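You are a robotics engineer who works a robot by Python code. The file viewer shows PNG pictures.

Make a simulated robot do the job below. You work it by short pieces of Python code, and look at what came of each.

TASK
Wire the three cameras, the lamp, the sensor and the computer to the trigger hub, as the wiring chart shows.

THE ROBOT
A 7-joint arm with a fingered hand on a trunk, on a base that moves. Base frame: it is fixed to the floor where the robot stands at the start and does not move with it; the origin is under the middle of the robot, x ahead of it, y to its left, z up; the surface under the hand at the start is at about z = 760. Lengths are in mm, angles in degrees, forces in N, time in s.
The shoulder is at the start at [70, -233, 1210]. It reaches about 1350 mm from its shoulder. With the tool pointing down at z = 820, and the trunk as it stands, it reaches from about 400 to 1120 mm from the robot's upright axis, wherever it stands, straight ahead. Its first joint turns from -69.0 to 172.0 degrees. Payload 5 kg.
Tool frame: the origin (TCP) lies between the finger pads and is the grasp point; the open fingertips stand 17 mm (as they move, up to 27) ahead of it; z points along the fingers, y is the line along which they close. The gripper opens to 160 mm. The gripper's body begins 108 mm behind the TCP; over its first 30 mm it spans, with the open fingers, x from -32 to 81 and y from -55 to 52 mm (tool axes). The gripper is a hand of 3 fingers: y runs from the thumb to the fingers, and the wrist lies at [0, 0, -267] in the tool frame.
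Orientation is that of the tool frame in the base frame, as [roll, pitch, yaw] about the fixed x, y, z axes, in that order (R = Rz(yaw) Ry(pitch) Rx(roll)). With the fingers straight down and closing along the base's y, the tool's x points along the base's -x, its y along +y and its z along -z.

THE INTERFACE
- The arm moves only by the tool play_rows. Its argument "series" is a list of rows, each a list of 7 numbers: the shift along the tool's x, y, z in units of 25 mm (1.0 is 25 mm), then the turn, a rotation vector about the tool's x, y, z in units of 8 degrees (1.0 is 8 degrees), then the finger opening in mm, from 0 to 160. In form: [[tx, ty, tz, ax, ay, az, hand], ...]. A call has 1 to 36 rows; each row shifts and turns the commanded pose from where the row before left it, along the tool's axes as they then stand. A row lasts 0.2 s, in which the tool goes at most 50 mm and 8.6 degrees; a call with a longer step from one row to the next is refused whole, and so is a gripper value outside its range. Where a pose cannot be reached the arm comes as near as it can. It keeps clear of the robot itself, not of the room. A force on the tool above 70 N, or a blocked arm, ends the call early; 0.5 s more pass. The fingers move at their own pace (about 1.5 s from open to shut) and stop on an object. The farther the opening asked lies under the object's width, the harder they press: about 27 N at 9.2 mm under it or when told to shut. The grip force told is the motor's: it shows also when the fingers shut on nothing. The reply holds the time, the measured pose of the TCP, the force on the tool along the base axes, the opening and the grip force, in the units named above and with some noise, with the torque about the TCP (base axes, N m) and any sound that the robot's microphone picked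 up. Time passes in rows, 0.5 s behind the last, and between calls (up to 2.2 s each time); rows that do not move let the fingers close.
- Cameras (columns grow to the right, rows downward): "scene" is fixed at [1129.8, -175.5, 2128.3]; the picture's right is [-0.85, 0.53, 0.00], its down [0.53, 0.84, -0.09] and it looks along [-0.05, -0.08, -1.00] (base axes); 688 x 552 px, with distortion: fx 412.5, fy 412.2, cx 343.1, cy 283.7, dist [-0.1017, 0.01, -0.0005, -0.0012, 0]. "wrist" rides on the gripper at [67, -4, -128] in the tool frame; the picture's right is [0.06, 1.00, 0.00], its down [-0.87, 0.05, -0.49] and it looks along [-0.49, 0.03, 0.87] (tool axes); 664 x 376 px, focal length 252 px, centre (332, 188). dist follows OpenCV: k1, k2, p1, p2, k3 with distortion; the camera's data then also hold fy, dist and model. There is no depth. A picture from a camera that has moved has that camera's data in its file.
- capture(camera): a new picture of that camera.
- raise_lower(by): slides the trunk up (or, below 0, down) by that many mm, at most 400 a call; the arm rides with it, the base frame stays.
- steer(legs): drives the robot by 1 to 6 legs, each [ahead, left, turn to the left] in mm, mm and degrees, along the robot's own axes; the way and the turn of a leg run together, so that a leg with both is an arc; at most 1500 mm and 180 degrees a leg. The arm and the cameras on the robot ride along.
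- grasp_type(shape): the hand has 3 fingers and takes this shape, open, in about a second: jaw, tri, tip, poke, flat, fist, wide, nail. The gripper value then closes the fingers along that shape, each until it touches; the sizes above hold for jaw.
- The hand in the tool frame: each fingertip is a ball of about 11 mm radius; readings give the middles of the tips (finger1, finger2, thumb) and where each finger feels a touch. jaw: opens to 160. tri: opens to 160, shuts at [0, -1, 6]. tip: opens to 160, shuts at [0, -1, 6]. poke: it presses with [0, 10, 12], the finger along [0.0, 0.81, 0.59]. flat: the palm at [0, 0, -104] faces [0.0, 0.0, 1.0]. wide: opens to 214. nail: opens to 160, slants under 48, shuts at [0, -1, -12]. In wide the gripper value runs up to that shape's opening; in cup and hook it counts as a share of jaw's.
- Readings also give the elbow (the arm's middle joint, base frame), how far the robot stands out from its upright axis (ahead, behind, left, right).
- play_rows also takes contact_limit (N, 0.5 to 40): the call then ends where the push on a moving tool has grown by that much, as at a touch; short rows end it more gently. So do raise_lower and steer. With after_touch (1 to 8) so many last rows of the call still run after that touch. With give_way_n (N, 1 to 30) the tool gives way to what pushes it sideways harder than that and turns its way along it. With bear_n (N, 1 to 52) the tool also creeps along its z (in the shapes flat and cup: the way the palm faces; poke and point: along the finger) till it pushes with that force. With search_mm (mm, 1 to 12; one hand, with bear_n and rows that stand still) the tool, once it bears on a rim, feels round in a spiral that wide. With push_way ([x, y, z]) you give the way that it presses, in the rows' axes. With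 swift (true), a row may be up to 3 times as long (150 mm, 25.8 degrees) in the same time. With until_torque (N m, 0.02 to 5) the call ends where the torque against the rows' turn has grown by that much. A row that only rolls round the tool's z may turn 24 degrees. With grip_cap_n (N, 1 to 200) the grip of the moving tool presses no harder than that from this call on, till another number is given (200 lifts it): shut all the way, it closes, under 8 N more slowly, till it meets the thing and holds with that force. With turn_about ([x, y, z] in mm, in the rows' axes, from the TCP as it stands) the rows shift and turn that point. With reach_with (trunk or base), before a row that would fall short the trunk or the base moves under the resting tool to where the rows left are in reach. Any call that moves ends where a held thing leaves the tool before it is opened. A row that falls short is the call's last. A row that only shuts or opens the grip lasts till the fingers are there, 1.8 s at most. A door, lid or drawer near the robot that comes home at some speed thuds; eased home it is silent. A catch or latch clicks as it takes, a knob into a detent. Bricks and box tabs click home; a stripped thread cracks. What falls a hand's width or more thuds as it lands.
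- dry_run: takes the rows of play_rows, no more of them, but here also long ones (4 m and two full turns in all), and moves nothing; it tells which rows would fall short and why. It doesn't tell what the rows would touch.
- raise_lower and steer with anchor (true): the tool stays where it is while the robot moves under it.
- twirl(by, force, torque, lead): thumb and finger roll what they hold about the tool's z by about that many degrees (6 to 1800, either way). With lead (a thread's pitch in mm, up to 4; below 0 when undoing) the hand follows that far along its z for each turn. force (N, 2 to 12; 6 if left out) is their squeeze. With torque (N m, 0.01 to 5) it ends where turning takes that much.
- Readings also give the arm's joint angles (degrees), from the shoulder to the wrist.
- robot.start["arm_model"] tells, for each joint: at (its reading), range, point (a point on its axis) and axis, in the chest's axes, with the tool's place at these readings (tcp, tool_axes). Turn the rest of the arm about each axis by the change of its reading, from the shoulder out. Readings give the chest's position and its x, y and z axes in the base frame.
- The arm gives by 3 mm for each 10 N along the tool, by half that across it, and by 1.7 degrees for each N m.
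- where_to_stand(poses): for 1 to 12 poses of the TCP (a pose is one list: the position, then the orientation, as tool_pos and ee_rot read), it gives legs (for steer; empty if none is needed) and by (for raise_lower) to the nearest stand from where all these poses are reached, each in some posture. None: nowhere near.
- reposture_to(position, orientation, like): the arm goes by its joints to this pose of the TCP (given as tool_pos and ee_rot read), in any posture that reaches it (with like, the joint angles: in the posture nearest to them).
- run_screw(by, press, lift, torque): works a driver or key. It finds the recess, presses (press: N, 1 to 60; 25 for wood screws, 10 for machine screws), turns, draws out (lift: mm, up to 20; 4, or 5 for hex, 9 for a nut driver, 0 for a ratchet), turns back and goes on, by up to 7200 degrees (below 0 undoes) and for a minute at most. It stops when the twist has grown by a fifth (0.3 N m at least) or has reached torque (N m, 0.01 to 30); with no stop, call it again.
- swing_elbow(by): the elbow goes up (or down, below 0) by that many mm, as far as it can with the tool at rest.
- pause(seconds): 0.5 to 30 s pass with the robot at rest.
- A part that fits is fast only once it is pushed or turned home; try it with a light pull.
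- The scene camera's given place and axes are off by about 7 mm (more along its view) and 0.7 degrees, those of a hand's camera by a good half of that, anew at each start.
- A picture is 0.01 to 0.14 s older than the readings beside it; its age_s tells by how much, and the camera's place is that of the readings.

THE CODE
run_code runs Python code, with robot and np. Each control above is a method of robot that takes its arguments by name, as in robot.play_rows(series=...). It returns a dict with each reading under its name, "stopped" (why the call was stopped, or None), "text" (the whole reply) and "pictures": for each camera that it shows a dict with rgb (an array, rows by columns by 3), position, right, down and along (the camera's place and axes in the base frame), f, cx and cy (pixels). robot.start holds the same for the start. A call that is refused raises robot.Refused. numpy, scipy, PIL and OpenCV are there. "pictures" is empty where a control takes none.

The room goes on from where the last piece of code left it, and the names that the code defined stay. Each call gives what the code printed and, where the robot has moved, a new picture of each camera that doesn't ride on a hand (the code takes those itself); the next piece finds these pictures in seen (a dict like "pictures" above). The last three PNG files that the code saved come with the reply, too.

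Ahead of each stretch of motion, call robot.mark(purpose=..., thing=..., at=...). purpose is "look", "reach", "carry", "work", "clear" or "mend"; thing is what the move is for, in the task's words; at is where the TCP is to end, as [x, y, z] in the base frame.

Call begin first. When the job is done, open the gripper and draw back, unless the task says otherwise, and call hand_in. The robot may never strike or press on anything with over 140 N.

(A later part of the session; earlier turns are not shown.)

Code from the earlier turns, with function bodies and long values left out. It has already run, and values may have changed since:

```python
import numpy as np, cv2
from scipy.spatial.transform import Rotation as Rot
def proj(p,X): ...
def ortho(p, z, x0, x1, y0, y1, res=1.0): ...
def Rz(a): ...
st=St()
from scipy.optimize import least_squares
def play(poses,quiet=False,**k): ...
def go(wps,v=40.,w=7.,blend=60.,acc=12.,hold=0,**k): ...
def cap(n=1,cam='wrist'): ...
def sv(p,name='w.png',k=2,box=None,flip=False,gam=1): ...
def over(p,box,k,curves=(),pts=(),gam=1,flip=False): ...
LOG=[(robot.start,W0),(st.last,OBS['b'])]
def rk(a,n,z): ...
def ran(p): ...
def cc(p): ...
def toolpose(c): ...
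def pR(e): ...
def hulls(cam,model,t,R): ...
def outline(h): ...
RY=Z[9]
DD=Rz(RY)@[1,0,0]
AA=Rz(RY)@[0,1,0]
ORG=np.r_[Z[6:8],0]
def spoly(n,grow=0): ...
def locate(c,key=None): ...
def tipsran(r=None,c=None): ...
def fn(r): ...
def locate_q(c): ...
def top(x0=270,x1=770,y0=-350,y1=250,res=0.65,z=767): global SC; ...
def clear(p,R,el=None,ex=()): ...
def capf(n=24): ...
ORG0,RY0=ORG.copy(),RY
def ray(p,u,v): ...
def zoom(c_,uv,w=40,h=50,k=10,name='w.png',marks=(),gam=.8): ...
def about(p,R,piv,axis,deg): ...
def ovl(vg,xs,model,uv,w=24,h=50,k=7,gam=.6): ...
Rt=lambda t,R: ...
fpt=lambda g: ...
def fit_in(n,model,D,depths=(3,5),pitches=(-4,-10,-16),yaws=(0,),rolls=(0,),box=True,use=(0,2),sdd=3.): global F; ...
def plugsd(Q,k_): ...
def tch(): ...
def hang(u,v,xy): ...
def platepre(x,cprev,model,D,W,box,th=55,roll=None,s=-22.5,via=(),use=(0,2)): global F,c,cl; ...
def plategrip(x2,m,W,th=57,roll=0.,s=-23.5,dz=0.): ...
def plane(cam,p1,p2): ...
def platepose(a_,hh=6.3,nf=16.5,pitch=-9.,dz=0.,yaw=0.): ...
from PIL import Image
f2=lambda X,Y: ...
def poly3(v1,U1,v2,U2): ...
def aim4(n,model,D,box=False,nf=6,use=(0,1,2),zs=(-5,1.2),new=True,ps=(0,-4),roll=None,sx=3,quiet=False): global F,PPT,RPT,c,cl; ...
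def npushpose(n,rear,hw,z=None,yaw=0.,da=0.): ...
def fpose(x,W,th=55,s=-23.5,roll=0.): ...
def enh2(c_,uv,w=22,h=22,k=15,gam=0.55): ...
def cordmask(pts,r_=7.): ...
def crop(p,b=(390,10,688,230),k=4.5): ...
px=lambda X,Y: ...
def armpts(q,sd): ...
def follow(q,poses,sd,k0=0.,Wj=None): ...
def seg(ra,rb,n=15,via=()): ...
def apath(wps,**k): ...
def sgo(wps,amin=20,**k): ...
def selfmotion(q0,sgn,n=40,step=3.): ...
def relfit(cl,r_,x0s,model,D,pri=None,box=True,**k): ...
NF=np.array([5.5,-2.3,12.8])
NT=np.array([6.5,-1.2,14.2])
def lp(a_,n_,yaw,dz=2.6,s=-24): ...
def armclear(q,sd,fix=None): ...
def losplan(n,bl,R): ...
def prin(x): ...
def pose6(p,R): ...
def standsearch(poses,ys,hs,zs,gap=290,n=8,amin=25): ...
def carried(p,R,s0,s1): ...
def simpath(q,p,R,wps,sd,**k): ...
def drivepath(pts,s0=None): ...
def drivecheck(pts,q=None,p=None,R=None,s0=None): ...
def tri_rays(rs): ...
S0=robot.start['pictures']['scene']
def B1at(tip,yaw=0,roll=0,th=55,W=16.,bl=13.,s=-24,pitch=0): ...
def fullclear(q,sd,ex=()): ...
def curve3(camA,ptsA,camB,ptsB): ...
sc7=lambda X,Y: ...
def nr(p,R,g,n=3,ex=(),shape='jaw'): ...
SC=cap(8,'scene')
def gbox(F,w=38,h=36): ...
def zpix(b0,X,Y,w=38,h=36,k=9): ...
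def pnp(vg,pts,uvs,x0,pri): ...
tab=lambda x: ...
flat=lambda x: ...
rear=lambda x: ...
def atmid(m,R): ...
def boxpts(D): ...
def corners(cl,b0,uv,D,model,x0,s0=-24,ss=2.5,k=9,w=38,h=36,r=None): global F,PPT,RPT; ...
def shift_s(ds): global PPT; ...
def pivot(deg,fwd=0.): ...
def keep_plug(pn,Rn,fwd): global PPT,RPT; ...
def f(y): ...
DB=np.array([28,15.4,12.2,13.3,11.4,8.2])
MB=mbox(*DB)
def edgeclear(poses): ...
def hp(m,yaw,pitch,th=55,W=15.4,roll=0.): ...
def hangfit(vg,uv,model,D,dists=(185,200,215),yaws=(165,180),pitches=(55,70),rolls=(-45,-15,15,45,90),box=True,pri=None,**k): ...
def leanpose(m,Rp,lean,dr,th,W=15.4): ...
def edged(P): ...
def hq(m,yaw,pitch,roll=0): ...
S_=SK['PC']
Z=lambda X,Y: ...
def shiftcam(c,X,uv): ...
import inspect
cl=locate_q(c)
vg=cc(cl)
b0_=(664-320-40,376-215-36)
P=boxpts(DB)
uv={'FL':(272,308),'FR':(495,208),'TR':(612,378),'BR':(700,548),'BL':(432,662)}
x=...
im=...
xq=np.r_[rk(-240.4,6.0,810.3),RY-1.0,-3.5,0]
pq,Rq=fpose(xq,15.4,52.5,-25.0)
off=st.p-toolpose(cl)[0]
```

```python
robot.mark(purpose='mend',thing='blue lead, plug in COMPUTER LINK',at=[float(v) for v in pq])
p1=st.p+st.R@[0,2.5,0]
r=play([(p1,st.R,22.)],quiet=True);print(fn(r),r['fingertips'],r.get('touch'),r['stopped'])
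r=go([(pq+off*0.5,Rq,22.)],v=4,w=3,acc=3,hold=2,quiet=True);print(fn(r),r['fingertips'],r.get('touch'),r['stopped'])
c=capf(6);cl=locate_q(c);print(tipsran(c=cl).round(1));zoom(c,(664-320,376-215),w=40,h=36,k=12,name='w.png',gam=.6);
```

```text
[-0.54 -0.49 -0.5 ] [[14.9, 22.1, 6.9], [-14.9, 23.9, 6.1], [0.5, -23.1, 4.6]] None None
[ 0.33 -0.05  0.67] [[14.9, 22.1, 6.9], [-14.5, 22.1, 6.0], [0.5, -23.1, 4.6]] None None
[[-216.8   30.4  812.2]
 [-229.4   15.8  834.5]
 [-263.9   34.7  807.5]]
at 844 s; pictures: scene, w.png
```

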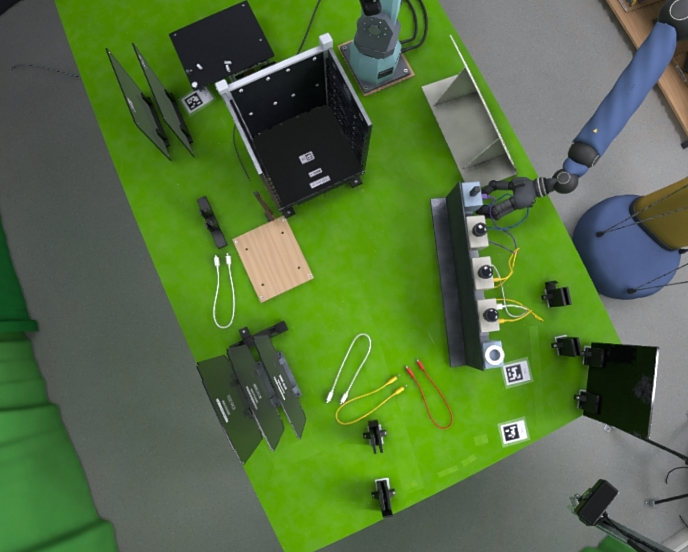

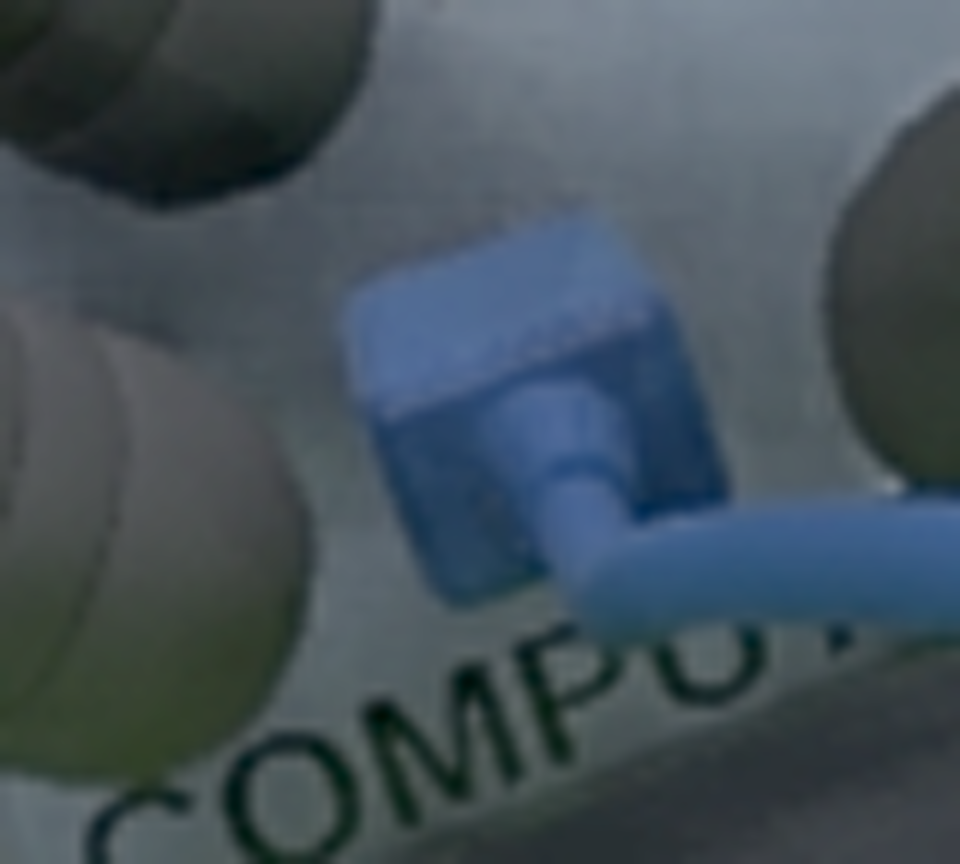

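```python
vg=cc(cl);print(ran(vg['position']))
uv={'FL':(345,298),'FR':(588,210),'TR':(664,308),'BR':(736,505),'BL':(452,608),'TL':(382,420)}
for sdd in (0.3,1.0):
  def pri(x):
    R=pR(x[3:]);t=ran(x[:3]+R@[13.3,0,0])-ran(S_);return [t[0]/sdd,t[2]/sdd]
  x=pnp(vg,[P[a] for a in uv],[zpix(b0_,*u,w=40,h=36,k=12) for u in uv.values()],np.r_[S_-DD*6,RY,-4,0],pri)
  pT,RT=toolpose(cl)
  print('balls',[(pR(x[3:]).T@(pT+RT@np.array(q)-x[:3])).round(1).tolist() for q in st.last['fingertips']],'rear',ran(x[:3]+pR(x[3:])@[-28,0,0]))
im=over(vg,(b0_[0],b0_[1],b0_[0]+80,b0_[1]+72),12,[outline(q) for q in hulls(vg,MB,x[:3],pR(x[3:]))],proj(vg,spoly('PC'))[:-1],gam=.6)[::-1,::-1]
Image.fromarray(im).save('f.png');sv(c,'w.png',2,flip=True);locate(c);
```

```text
[-223.69  174.35  841.91]
res 2.73 [-240.18    1.24  810.23] [-2.66 -3.61 -0.17]
balls [[-30.0, 22.0, 3.9], [-13.5, 10.0, 25.2], [-32.4, -25.2, -0.8]] rear [-238.89   29.15  808.47]
res 2.34 [-240.82   -1.06  809.71] [-3.58 -3.57 -0.69]
balls [[-32.7, 22.0, 4.8], [-16.0, 10.0, 25.9], [-34.3, -25.2, -0.4]] rear [-239.08   26.83  807.97]
sockets ['C_TRIG'] shift [ 0.49  0.16 -0.64 -0.    0.02  0.  ] res 0.0056366363116922
at 844 s; pictures: f.png, w.png
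```

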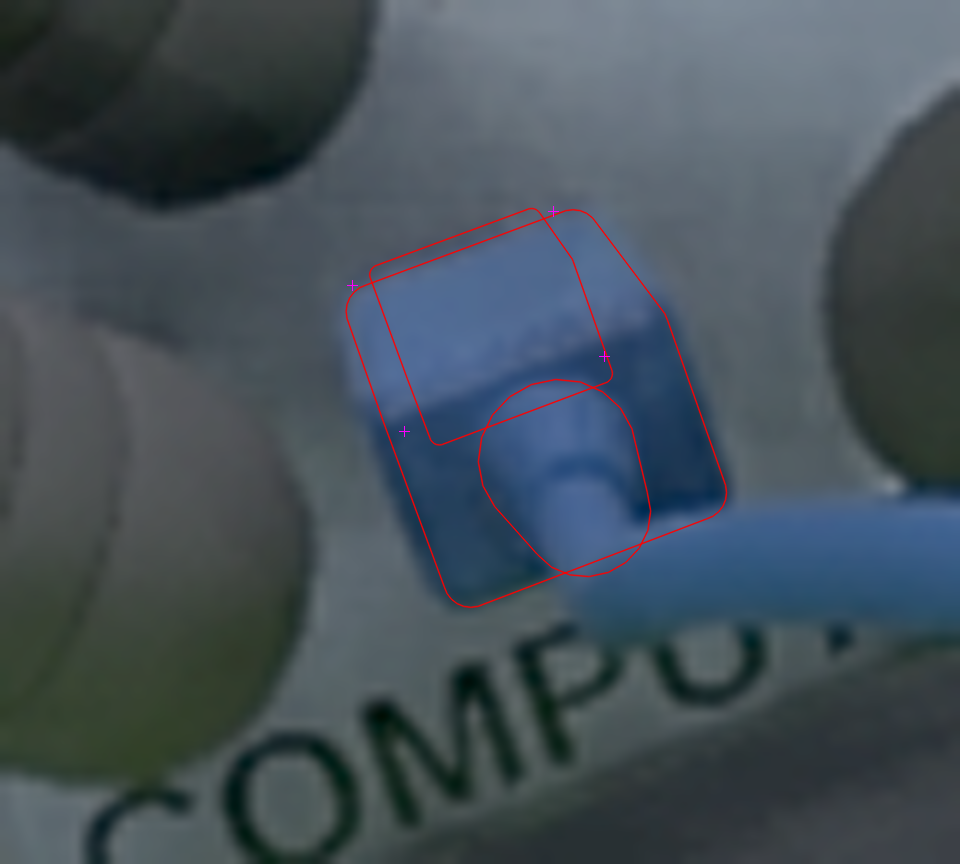

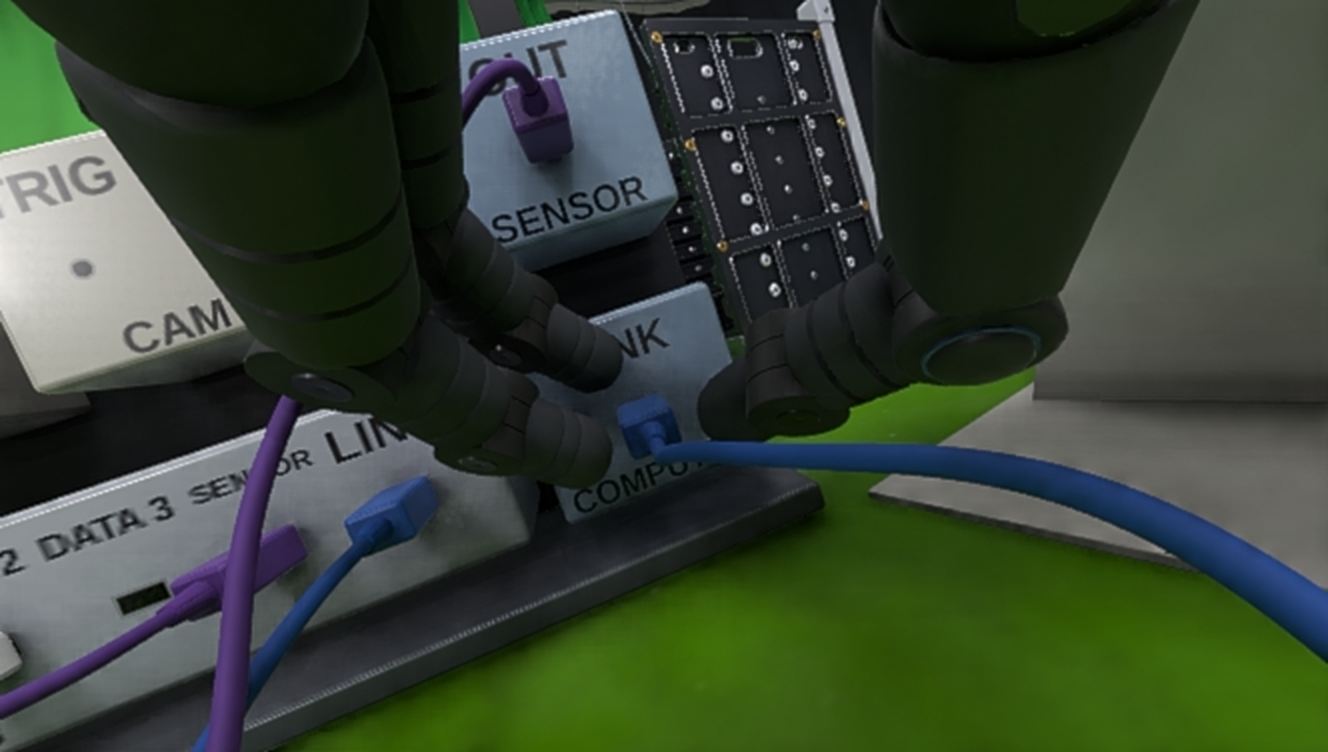

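```python
r=go([(st.p+DD*4.5+AA*0.8+[0,0,-0.8],None,None)],v=4,acc=3,quiet=True)
r=play([(st.p,st.R,0.)]*3,grip_cap_n=8,quiet=True);print(fn(r),r['finger_force'],r['fingertips'],r.get('touch'),r['stopped'])
c=capf(6);cl=locate_q(c);print(tipsran(c=cl).round(1));zoom(c,(664-320,376-215),w=40,h=36,k=12,name='w.png',gam=.6);
def tnorm(r=None):
    r=st.last if r is None else r;out=[]
    for t,q in zip(r['fingertips'],r.get('touch') or [None]*3):
        if q is None or isinstance(q,str): out.append(None);continue
        v=st.R@(np.array(q)-t);out.append(np.round([v@AA,-v@DD,v[2]],1).tolist())
    return out
print(tnorm())
```

```text
[-0.04  0.8   1.09] 7.6 [[14.1, 15.4, 6.2], [-15.4, 7.4, 6.7], [-0.3, -17.4, 4.4]] [[12.0, 7.4, 6.1], [-8.9, 5.3, 18.2], [4.3, -7.4, 5.9]] None
[[-222.4   26.6  810. ]
 [-242.3   12.7  828.7]
 [-258.3   27.8  809.6]]
[[-8.1, 0.7, -1.3], [1.2, -5.7, -12.0], [11.0, -1.0, -0.6]]
at 847 s; pictures: scene, w.png
```

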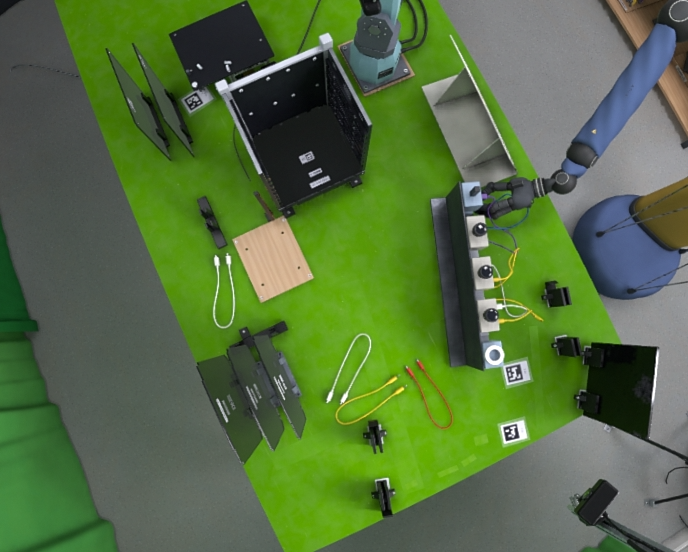

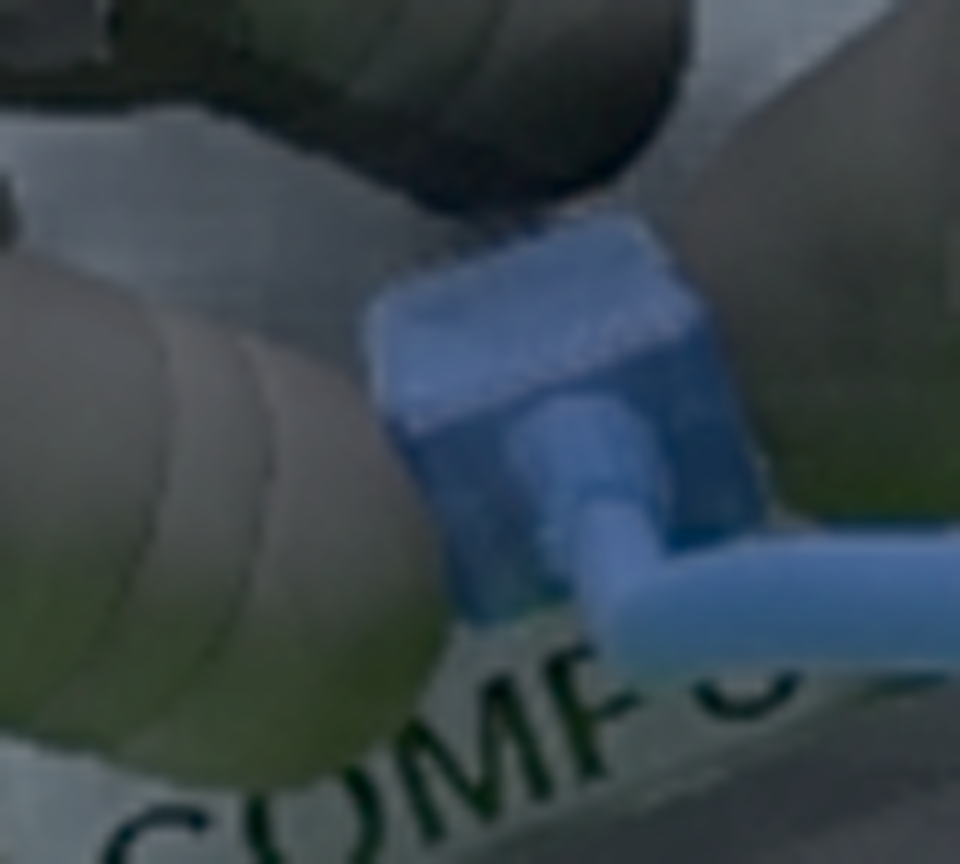

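```python
def rep(r=None,uv=(664-320,376-215)):
    global c,cl
    r=st.last if r is None else r;c=capf(4);cl=locate_q(c);T=tipsran(c=cl)
    print('t',r['time_s'],'F',fn(r).round(1),'gf',r['finger_force'],'mid',((T[0]+T[2])/2).round(1),'f2',T[1].round(1),tnorm(r),r.get('heard'),r['stopped']);return zoom(c,uv,w=40,h=36,k=12,name='w.png',gam=.6)
r=go([(st.p+st.R@[0,-1.5,0]+[0,0,2.0],None,None)],v=1,acc=1,hold=4,quiet=True,grip_cap_n=17);rep();
```

```text
t 848.6 F [ 0.3 -0.5  0.2] gf 7.5 mid [-240.3   26.9  810.1] f2 [-250.9   16.3  827. ] [[-7.3, 0.5, 0.6], None, [8.7, -2.4, 1.2]] None None
at 849 s; pictures: scene, w.png
```

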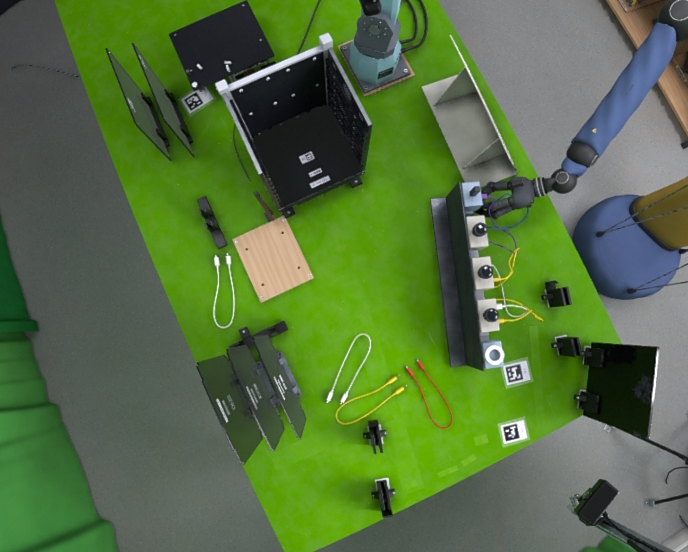

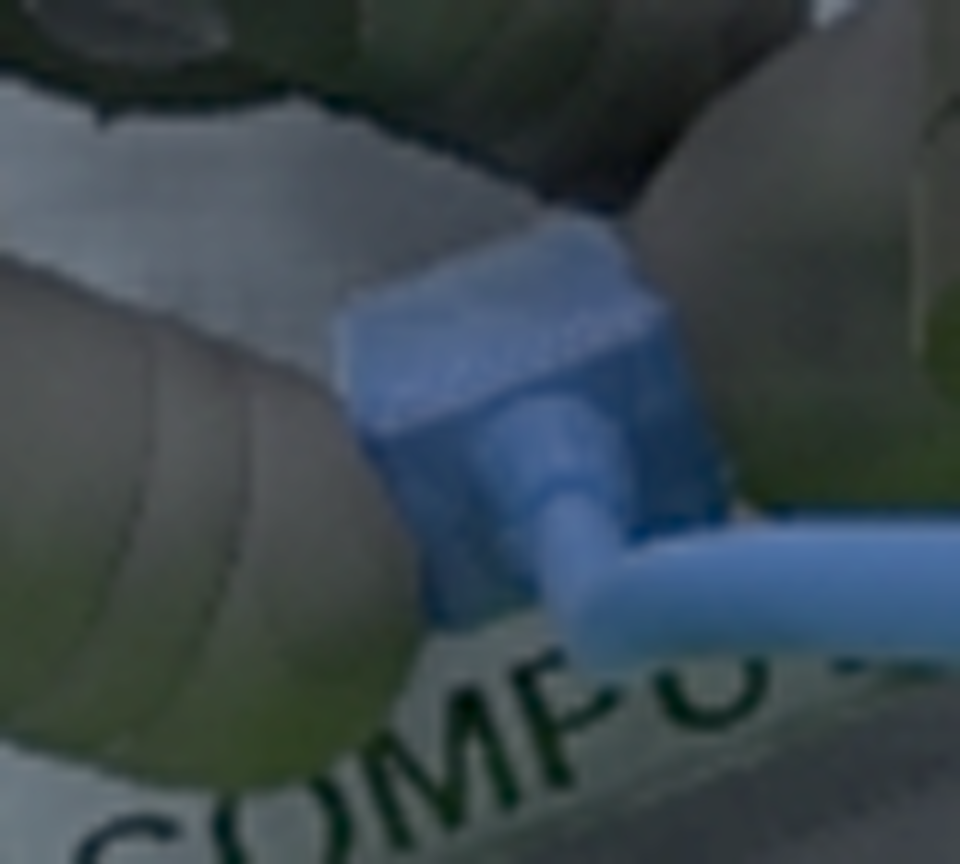

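```python
robot.mark(purpose='work',thing='blue lead, plug into COMPUTER LINK',at=[float(v) for v in st.p+DD*6])
r=go([(st.p+st.R@[0,-1.0,0]+[0,0,2.2]+DD*3,None,None)],v=1,acc=1,hold=3,quiet=True);rep();print(r['fingertips'])
```

```text
t 850.2 F [ 1.   4.1 -0.4] gf 17.1 mid [-239.9   24.6  810.5] f2 [-252.8   15.6  828.1] [[-7.5, 1.2, 0.4], None, [7.4, -3.0, 1.4]] None None
[[15.4, 15.6, 6.9], [-15.4, -2.0, 2.5], [0.1, -13.3, 3.9]]
at 850 s; pictures: scene, w.png
```

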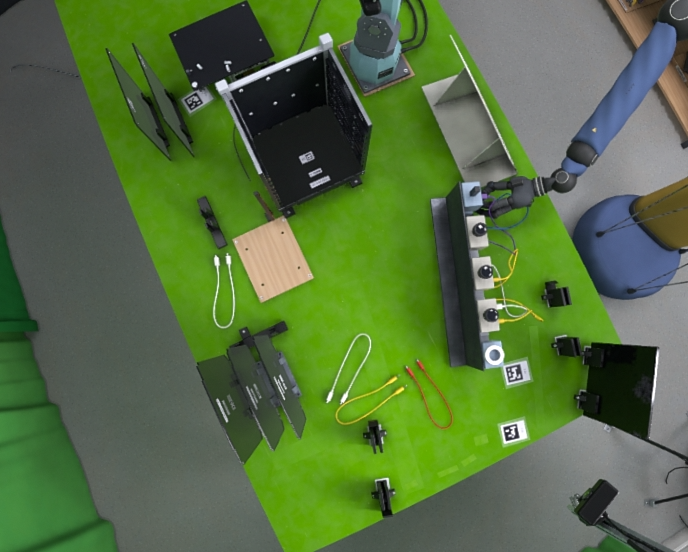

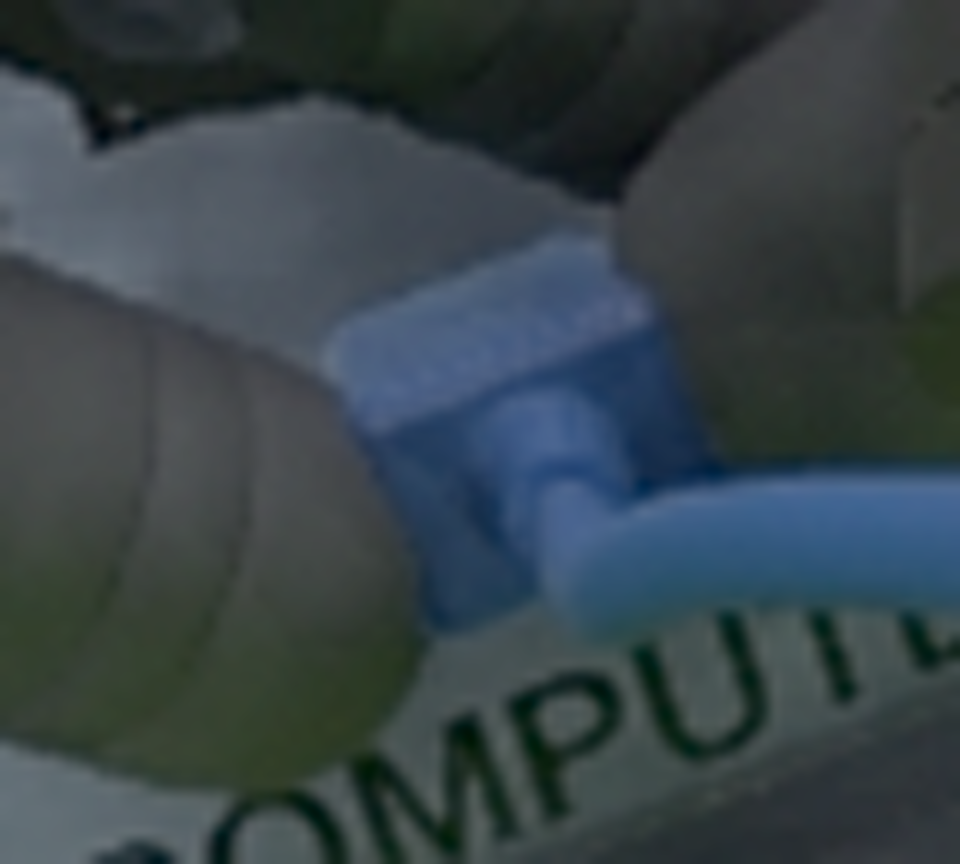

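```python
r=go([(st.p+DD*4+[0,0,0.3],None,None)],v=2,acc=2,hold=2,quiet=True);rep()
if not r.get('heard') and fn(r)[1]<13.5 and not r['stopped']:
    r=go([(st.p+DD*2,None,None)],v=2,acc=2,hold=2,quiet=True);rep()
```

```text
t 851.3 F [ 0.7  9.9 -1.4] gf 17.1 mid [-241.3   23.9  811.4] f2 [-254.1   14.8  829. ] [[-7.2, -0.2, 0.5], None, [7.2, -2.0, 1.8]] None None
t 852.0 F [ 0.4 12.9 -1.5] gf 16.7 mid [-240.7   22.8  811. ] f2 [-253.6   13.8  828.5] [[-7.8, 0.6, 0.7], None, [7.3, -1.7, 2.0]] None None
at 852 s; pictures: scene, w.png
```

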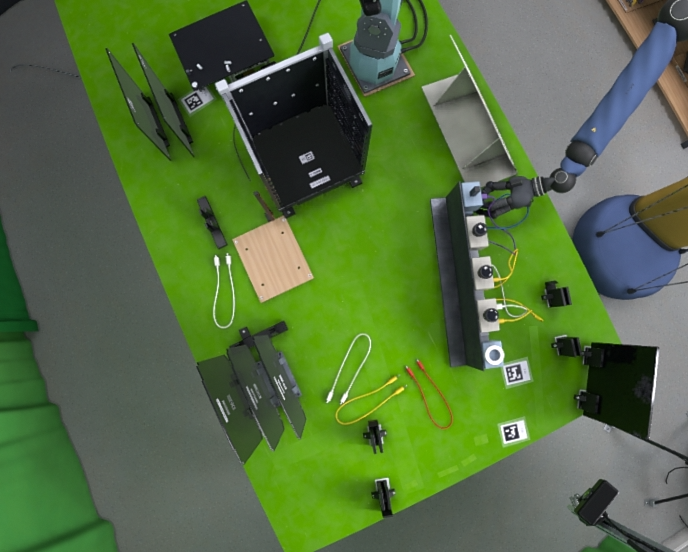

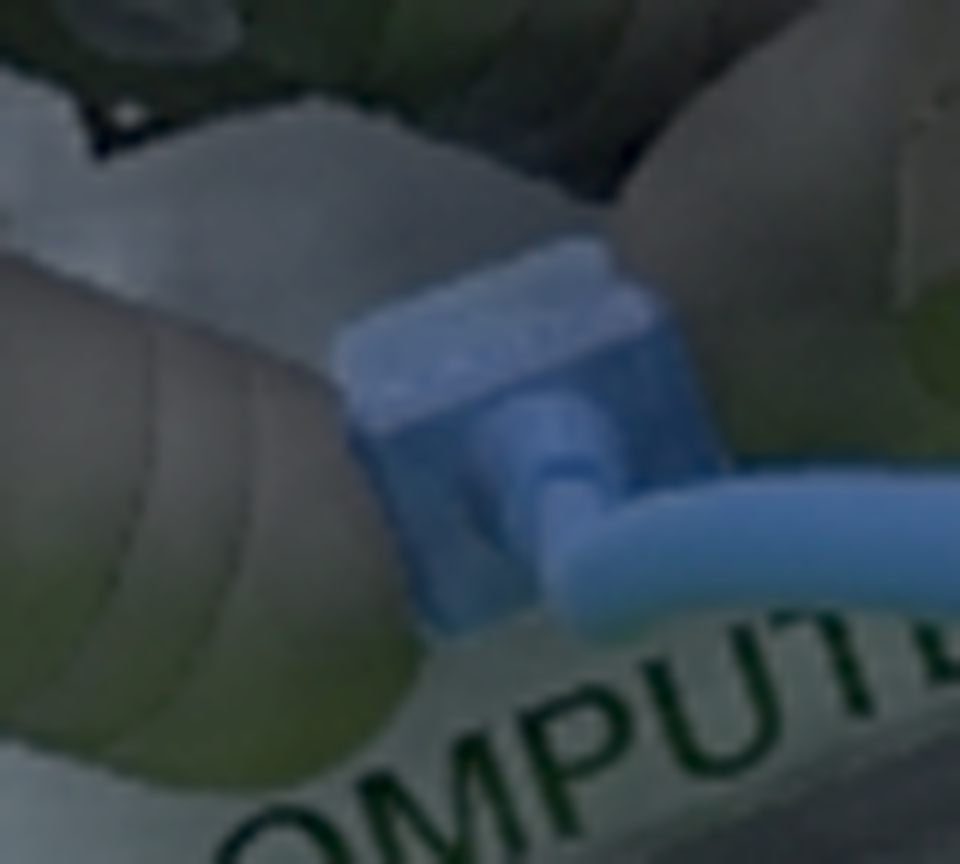

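```python
r=go([(st.p+DD*1.5+[0,0,-0.7],None,None)],v=2,acc=2,hold=2,quiet=True);rep();print(r['text'])
```

```text
t 852.7 F [-1.1 13.8 -0.2] gf 17.6 mid [-241.5   22.   810.3] f2 [-254.2   12.9  827.9] [[-7.1, 1.2, 0.8], None, [8.9, -1.6, 1.4]] None None
time_s: 852.7
tool_pos: [545.9, -272.4, 818.6]
ee_rot: [147.0, 47.5, 114.3]
wrist_force: [-13.6, 5.6, -0.4]
mean force: [-12.87, 5.21, -0.17]
moment: [0.08, 0.04, 0.03]
width: 2.4
finger_force: 17.6
shape: jaw
fingertips: [[15.4, 15.6, 6.9], [-15.4, -2.0, 2.5], [0.1, -13.3, 3.9]]
touch: [[12.4, 9.2, 5.3], -, [2.0, -4.4, 4.7]]
joint angles: [6.2, 62.6, -41.3, 85.1, 11.5, -44.0, 24.1]
elbow: [-52.0, -360.8, 1254.6]
joints allow a turn about the tool's z of: [360.0, -250.0]
trunk travel left (down, up): [-922.0, 18.0]
robot x, y, heading: [-356.6, 301.4, 14.9]
stands out: [764.0, 280.0, 280.0, 817.0]
chest position: [-355.5, 296.4, 1530.8]
chest axes: [[0.9668, 0.2554, -0.0015], [-0.2554, 0.9668, 0.0054], [0.0029, -0.0049, 1.0]]
stops so far: 1, the hardest at 76 N
at 853 s; pictures: scene, w.png
```

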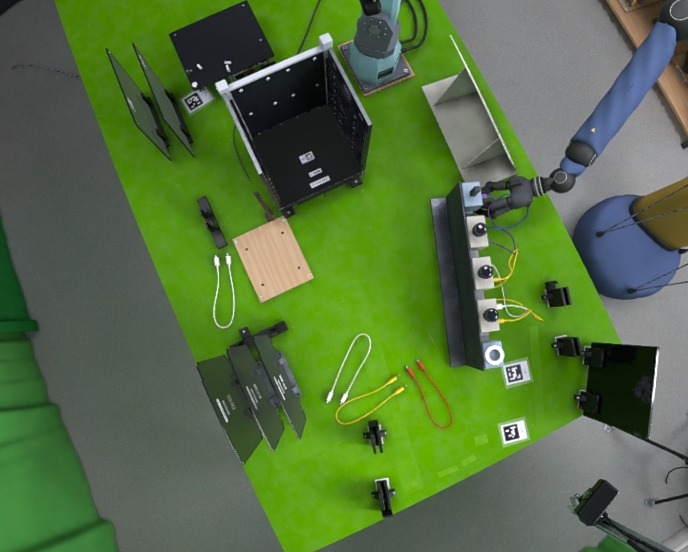

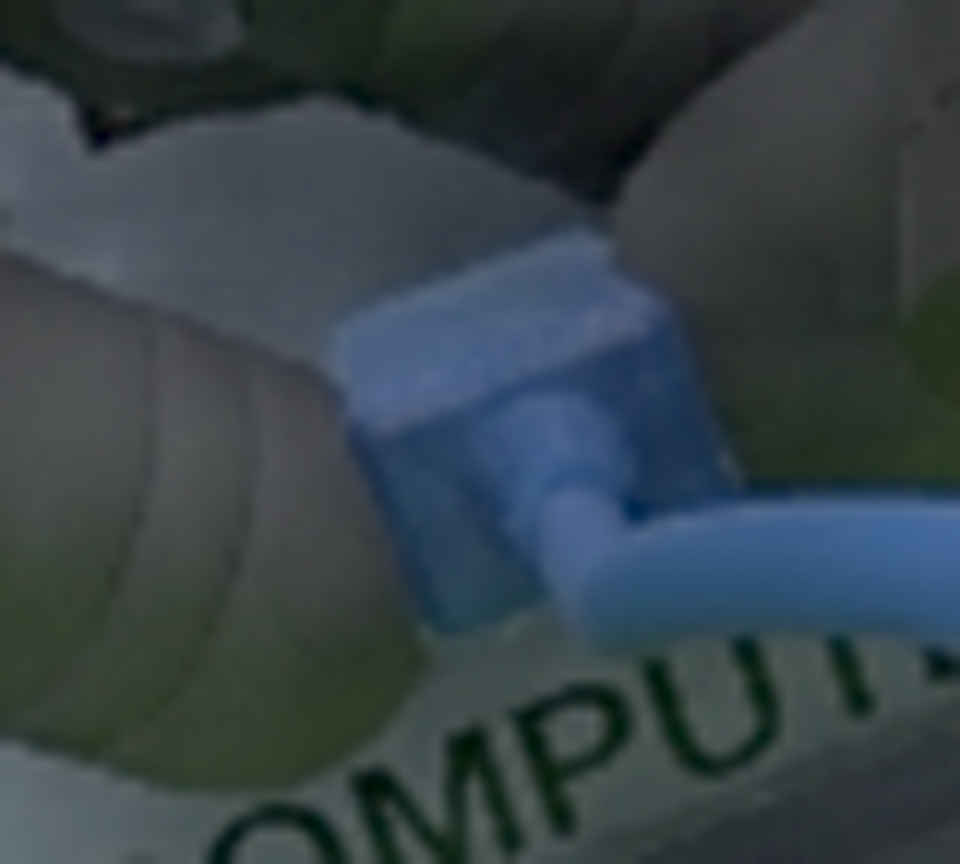

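```python
c=capf(12);cl=locate(c);vg=cc(cl);sv(c,'w.png',2,flip=True)
uv={'FL':(335,338),'FR':(592,230),'TR':(672,308),'BR':(745,505),'BL':(440,640),'TL':(362,432)}
pT,RT=toolpose(cl);t=np.array(st.last['fingertips']);m_=pT+RT@(t[0]+t[2])/2
for s0 in (-24,-26):
  pri=lambda x:[((pR(x[3:]).T@(m_-x[:3]))[0]-s0)/0.3]
  x=pnp(vg,[P[a] for a in uv],[zpix(b0_,*u,w=40,h=36,k=12) for u in uv.values()],np.r_[S_-DD*6,RY,-4,0],pri)
  print('balls',[(pR(x[3:]).T@(pT+RT@np.array(q)-x[:3])).round(1).tolist() for q in st.last['fingertips']],'rear',ran(x[:3]+pR(x[3:])@[-28,0,0]))
im=over(vg,(b0_[0],b0_[1],b0_[0]+80,b0_[1]+72),12,[outline(q) for q in hulls(vg,MB,x[:3],pR(x[3:]))],proj(vg,spoly('PC'))[:-1],gam=.6)[::-1,::-1]
Image.fromarray(im).save('f.png')
```

```text
sockets [] shift [0. 0. 0. 0. 0. 0.] res None
res 3.85 [-242.01   -2.    809.06] [-3.33  0.91 -2.47]
balls [[-24.5, 15.5, 0.4], [-14.4, -13.9, 18.0], [-23.4, -17.3, 1.4]] rear [-240.39   25.95  809.5 ]
res 3.66 [-242.19   -3.92  808.73] [-3.31  0.64 -2.48]
balls [[-26.5, 15.6, 0.8], [-16.3, -13.8, 18.4], [-25.3, -17.2, 1.8]] rear [-240.58   24.03  809.05]
at 853 s; pictures: w.png, f.png
```

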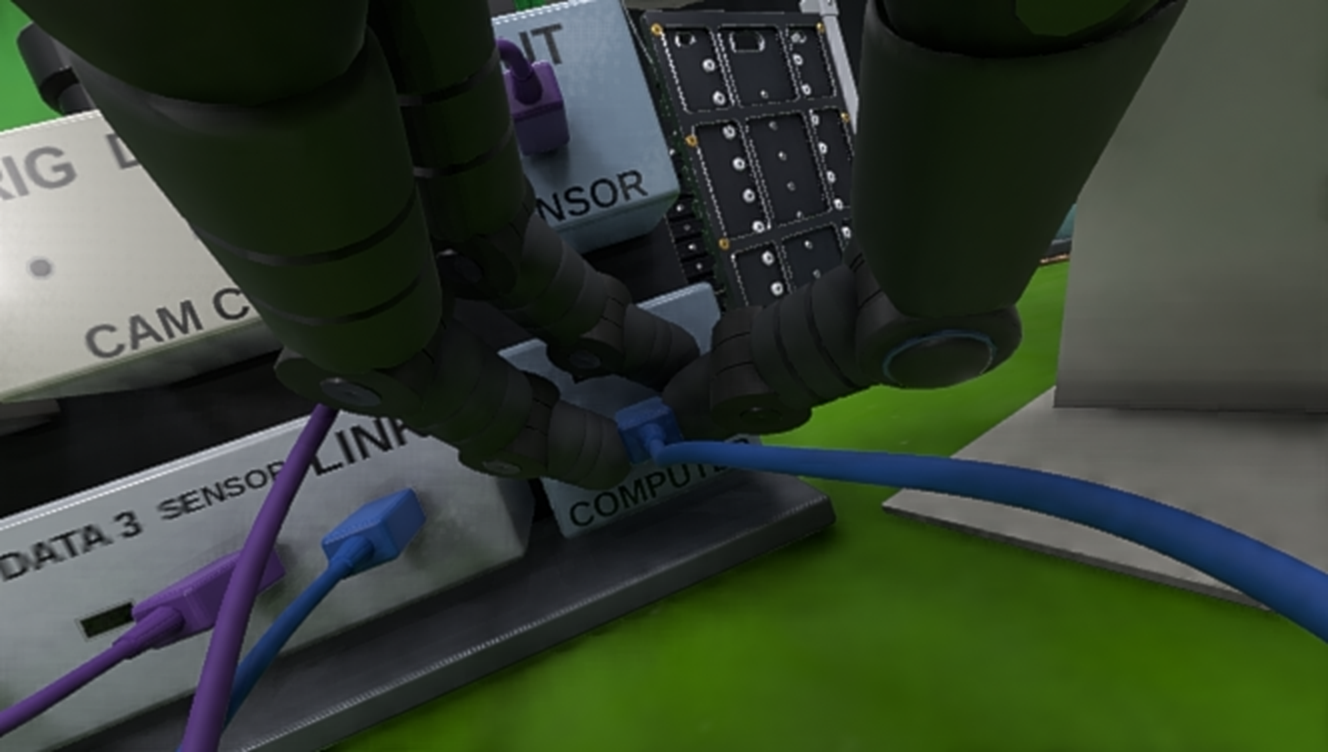

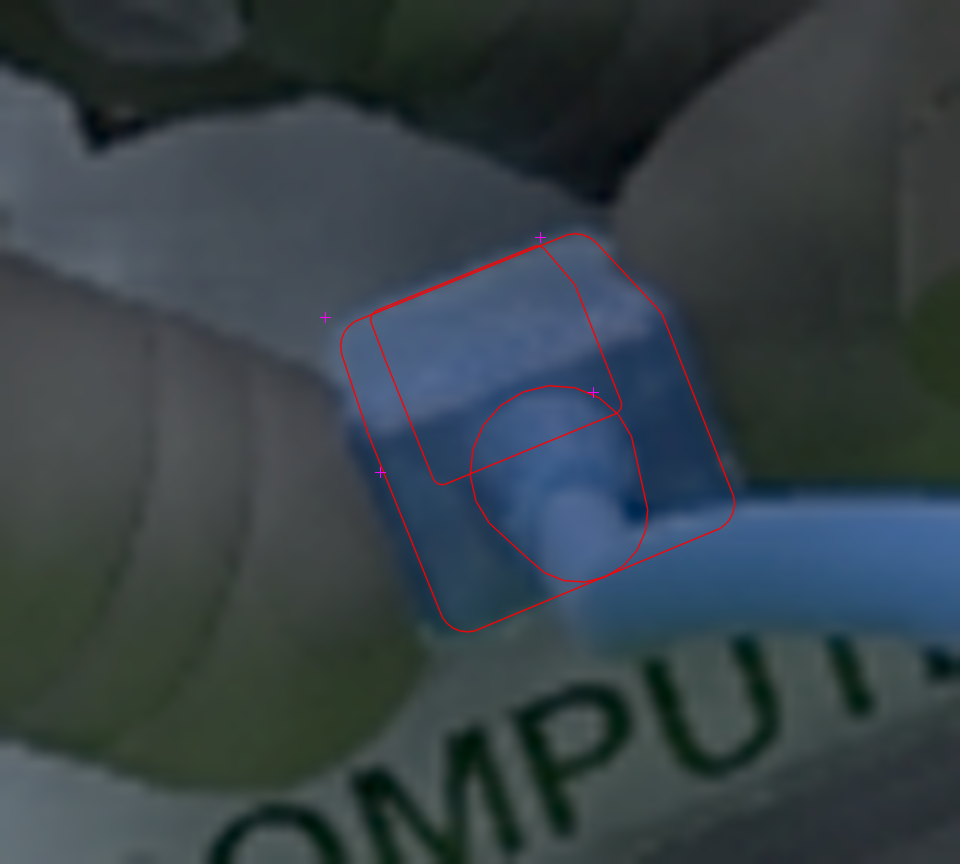

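```python
r=go([(st.p-DD*1.5-AA*1.6,None,None),(st.p+DD*0.3-AA*1.6,None,None)],v=1.5,acc=1.5,blend=0.1,hold=3,quiet=True);rep();
```

```text
t 854.0 F [ 1.5 13.  -0.2] gf 16.8 mid [-241.3   20.3  811.5] f2 [-254.1   11.3  829. ] [[-7.8, -0.1, 0.7], None, [7.9, -0.8, 2.4]] None None
at 854 s; pictures: scene, w.png
```

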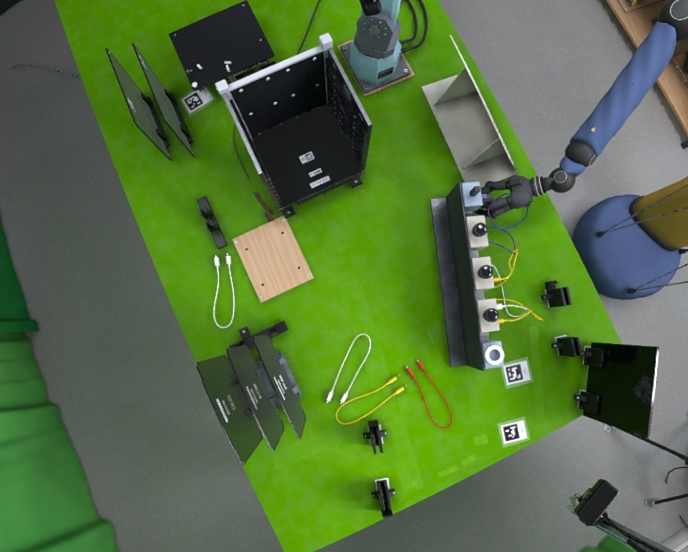

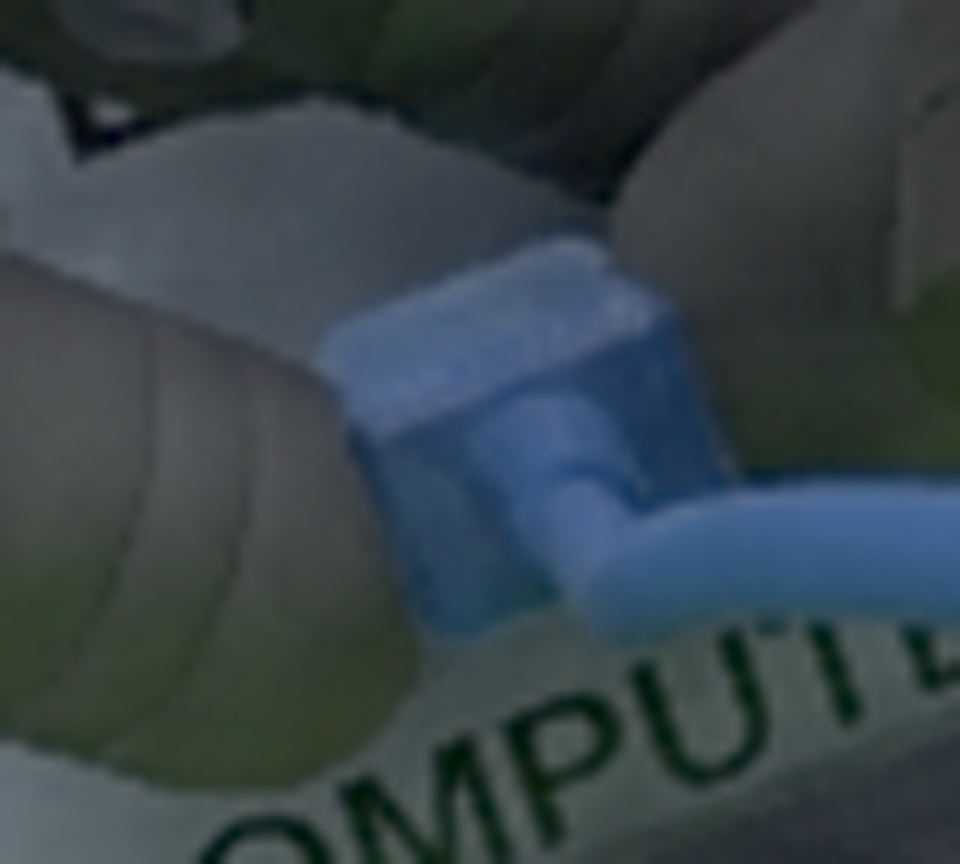

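```python
sc=[k for k,v in globals().items() if isinstance(v,dict) and 'rgb' in v and np.shape(v['rgb'])[:2]==(552,688)]
print(sc);print(ORG,RY,ORG0,RY0,len(LOG),[(r_['time_s']) for r_,c_ in LOG[-8:]])
SA=cap(16,'scene')
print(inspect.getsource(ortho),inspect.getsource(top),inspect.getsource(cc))
```

```text
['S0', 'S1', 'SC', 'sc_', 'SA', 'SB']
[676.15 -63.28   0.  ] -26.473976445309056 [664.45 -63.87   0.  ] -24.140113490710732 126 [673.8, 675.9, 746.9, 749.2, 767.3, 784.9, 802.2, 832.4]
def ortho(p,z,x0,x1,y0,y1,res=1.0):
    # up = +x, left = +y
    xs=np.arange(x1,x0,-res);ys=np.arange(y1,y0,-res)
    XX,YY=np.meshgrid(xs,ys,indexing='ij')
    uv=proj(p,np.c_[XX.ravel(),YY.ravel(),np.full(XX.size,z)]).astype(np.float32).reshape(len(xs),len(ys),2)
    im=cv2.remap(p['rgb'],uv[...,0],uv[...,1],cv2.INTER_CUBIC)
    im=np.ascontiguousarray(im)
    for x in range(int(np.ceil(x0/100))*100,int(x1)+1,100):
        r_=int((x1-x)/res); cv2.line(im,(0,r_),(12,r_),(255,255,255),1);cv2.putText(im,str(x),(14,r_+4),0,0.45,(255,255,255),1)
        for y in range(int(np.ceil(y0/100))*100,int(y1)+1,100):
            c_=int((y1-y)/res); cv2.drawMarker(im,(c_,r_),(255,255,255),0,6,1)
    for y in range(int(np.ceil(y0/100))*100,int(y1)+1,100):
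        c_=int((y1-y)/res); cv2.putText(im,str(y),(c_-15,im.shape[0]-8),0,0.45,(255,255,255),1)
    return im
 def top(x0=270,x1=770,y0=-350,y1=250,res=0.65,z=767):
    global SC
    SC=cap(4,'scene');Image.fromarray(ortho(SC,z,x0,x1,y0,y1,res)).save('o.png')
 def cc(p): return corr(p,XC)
at 854 s; pictures: none, as the robot has not moved
```

```python
from scipy.ndimage import map_coordinates,gaussian_filter
def rackscene(S,verbose=True):
    aa,nn=np.meshgrid(np.arange(-310,311,2.),np.arange(-165,-95,2.));aa,nn=aa.ravel(),nn.ravel()
    def samp(S_,o,yaw):
        R=Rz(yaw);Pw=np.c_[-nn,aa,np.full(aa.size,773.)]@R.T+[o[0],o[1],0];uv=proj(S_,Pw)
        g=gaussian_filter(S_['rgb'][...,1].astype(float),0.6);v=map_coordinates(g,[uv[:,1],uv[:,0]],order=3);return v/v.mean()
    ref=samp(S0,ORG0,RY0)
    so=least_squares(lambda x:samp(S,x[:2],x[2])-ref,np.r_[ORG[:2],RY],loss='soft_l1',f_scale=.05,diff_step=1e-4);x=so.x
    d=lambda a_:(np.r_[x[:2],0]+Rz(x[2])@[0,a_,0]-rk(a_,0,0))@np.c_[AA,DD]
    if verbose:print(x.round(2),'vs model: at a=-240',d(-240).round(2),'a=240',d(240).round(2),'rms',so.fun.std().round(3))
    return x,ref.reshape(35,-1),samp(S,x[:2],x[2]).reshape(35,-1)
x_,r0,r1=rackscene(SA)
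for k in ('SC','SB','sc_'): rackscene(globals()[k])
Image.fromarray(np.clip(np.vstack([r0,r1])*110,0,255).astype(np.uint8)).resize((311*4,70*4)).save('o.png')
```

```text
[678.86 -58.03 -26.85] vs model: at a=-240 [ 5.92 -1.48] a=240 [5.91 1.65] rms 0.067
[678.81 -58.07 -26.85] vs model: at a=-240 [ 5.86 -1.51] a=240 [5.85 1.63] rms 0.067
[679.3  -58.22 -27.22] vs model: at a=-240 [ 5.96 -2.54] a=240 [5.92 3.67] rms 0.086
[677.41 -60.01 -26.78] vs model: at a=-240 [ 3.5  -1.59] a=240 [3.49 0.94] rms 0.072
at 854 s; pictures: o.png
```

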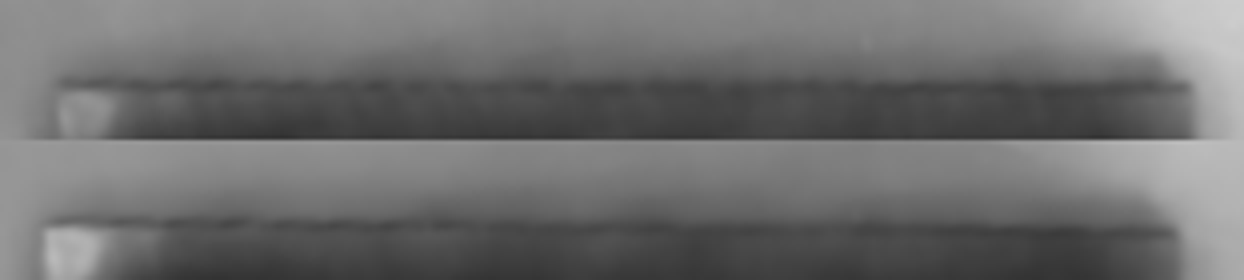

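```python
a_=SC['rgb'][150:390,410:600].astype(float);b_=SA['rgb'][150:390,410:600].astype(float)
d_=np.clip(128+(b_*a_.mean()/b_.mean()-a_)*3,0,255)
Image.fromarray(np.hstack([a_,b_,d_]).astype(np.uint8)).resize((570*3,240*3),Image.LANCZOS).save('o.png')
```

```text
at 854 s; pictures: o.png
```

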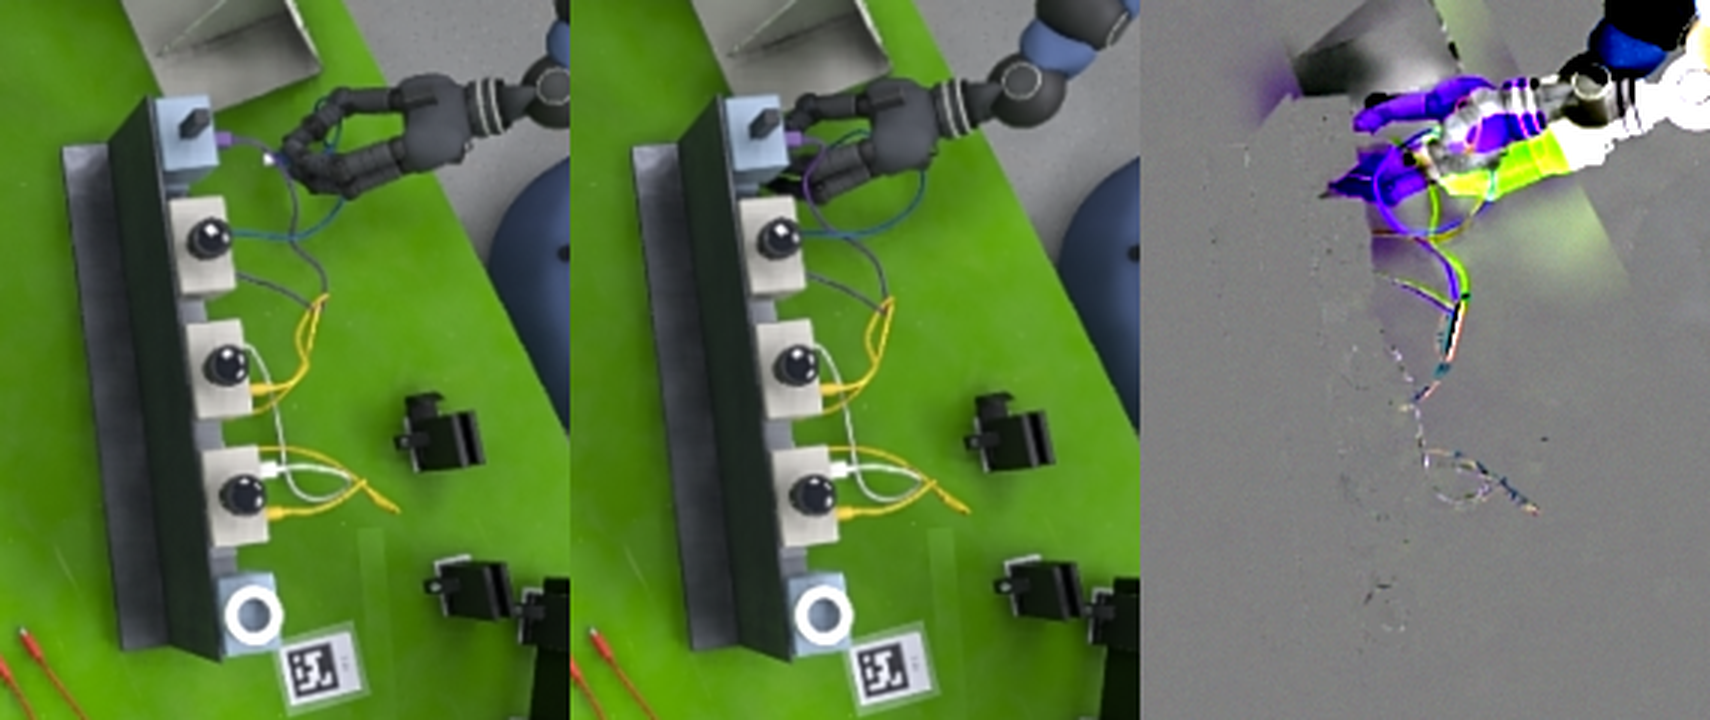

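```python
p1,R1=pivot(5.)
t=np.array(st.last['fingertips']);m_=st.p+st.R@(t[0]+t[2])/2
p1,R1=about(p1,R1,m_,DD,2.5)
print(ran(st.p+st.R@t[1]),ran(p1+R1@t[1]),clear(p1,R1),np.degrees(np.arccos(-R1[2,2])),np.degrees(np.arccos(-st.R[2,2])))
r=go([(p1-DD*5+AA*0.4,R1,None)],v=2,w=2,acc=2,hold=2,quiet=True);rep();print(r['fingertips'])
```

```text
[-254.84    7.73  829.36] [-255.54    9.22  829.52] (33, 'chart') 61.14355351850371 56.0383909307757
t 855.5 F [ 0.8  2.  -1.4] gf 17.1 mid [-241.5   22.9  812. ] f2 [-255.    14.8  829.2] [[-7.1, 0.2, 0.6], None, [7.7, -1.8, 2.7]] None None
[[15.4, 15.6, 6.9], [-15.2, -2.3, 3.1], [0.1, -13.3, 3.9]]
at 855 s; pictures: scene, w.png
```

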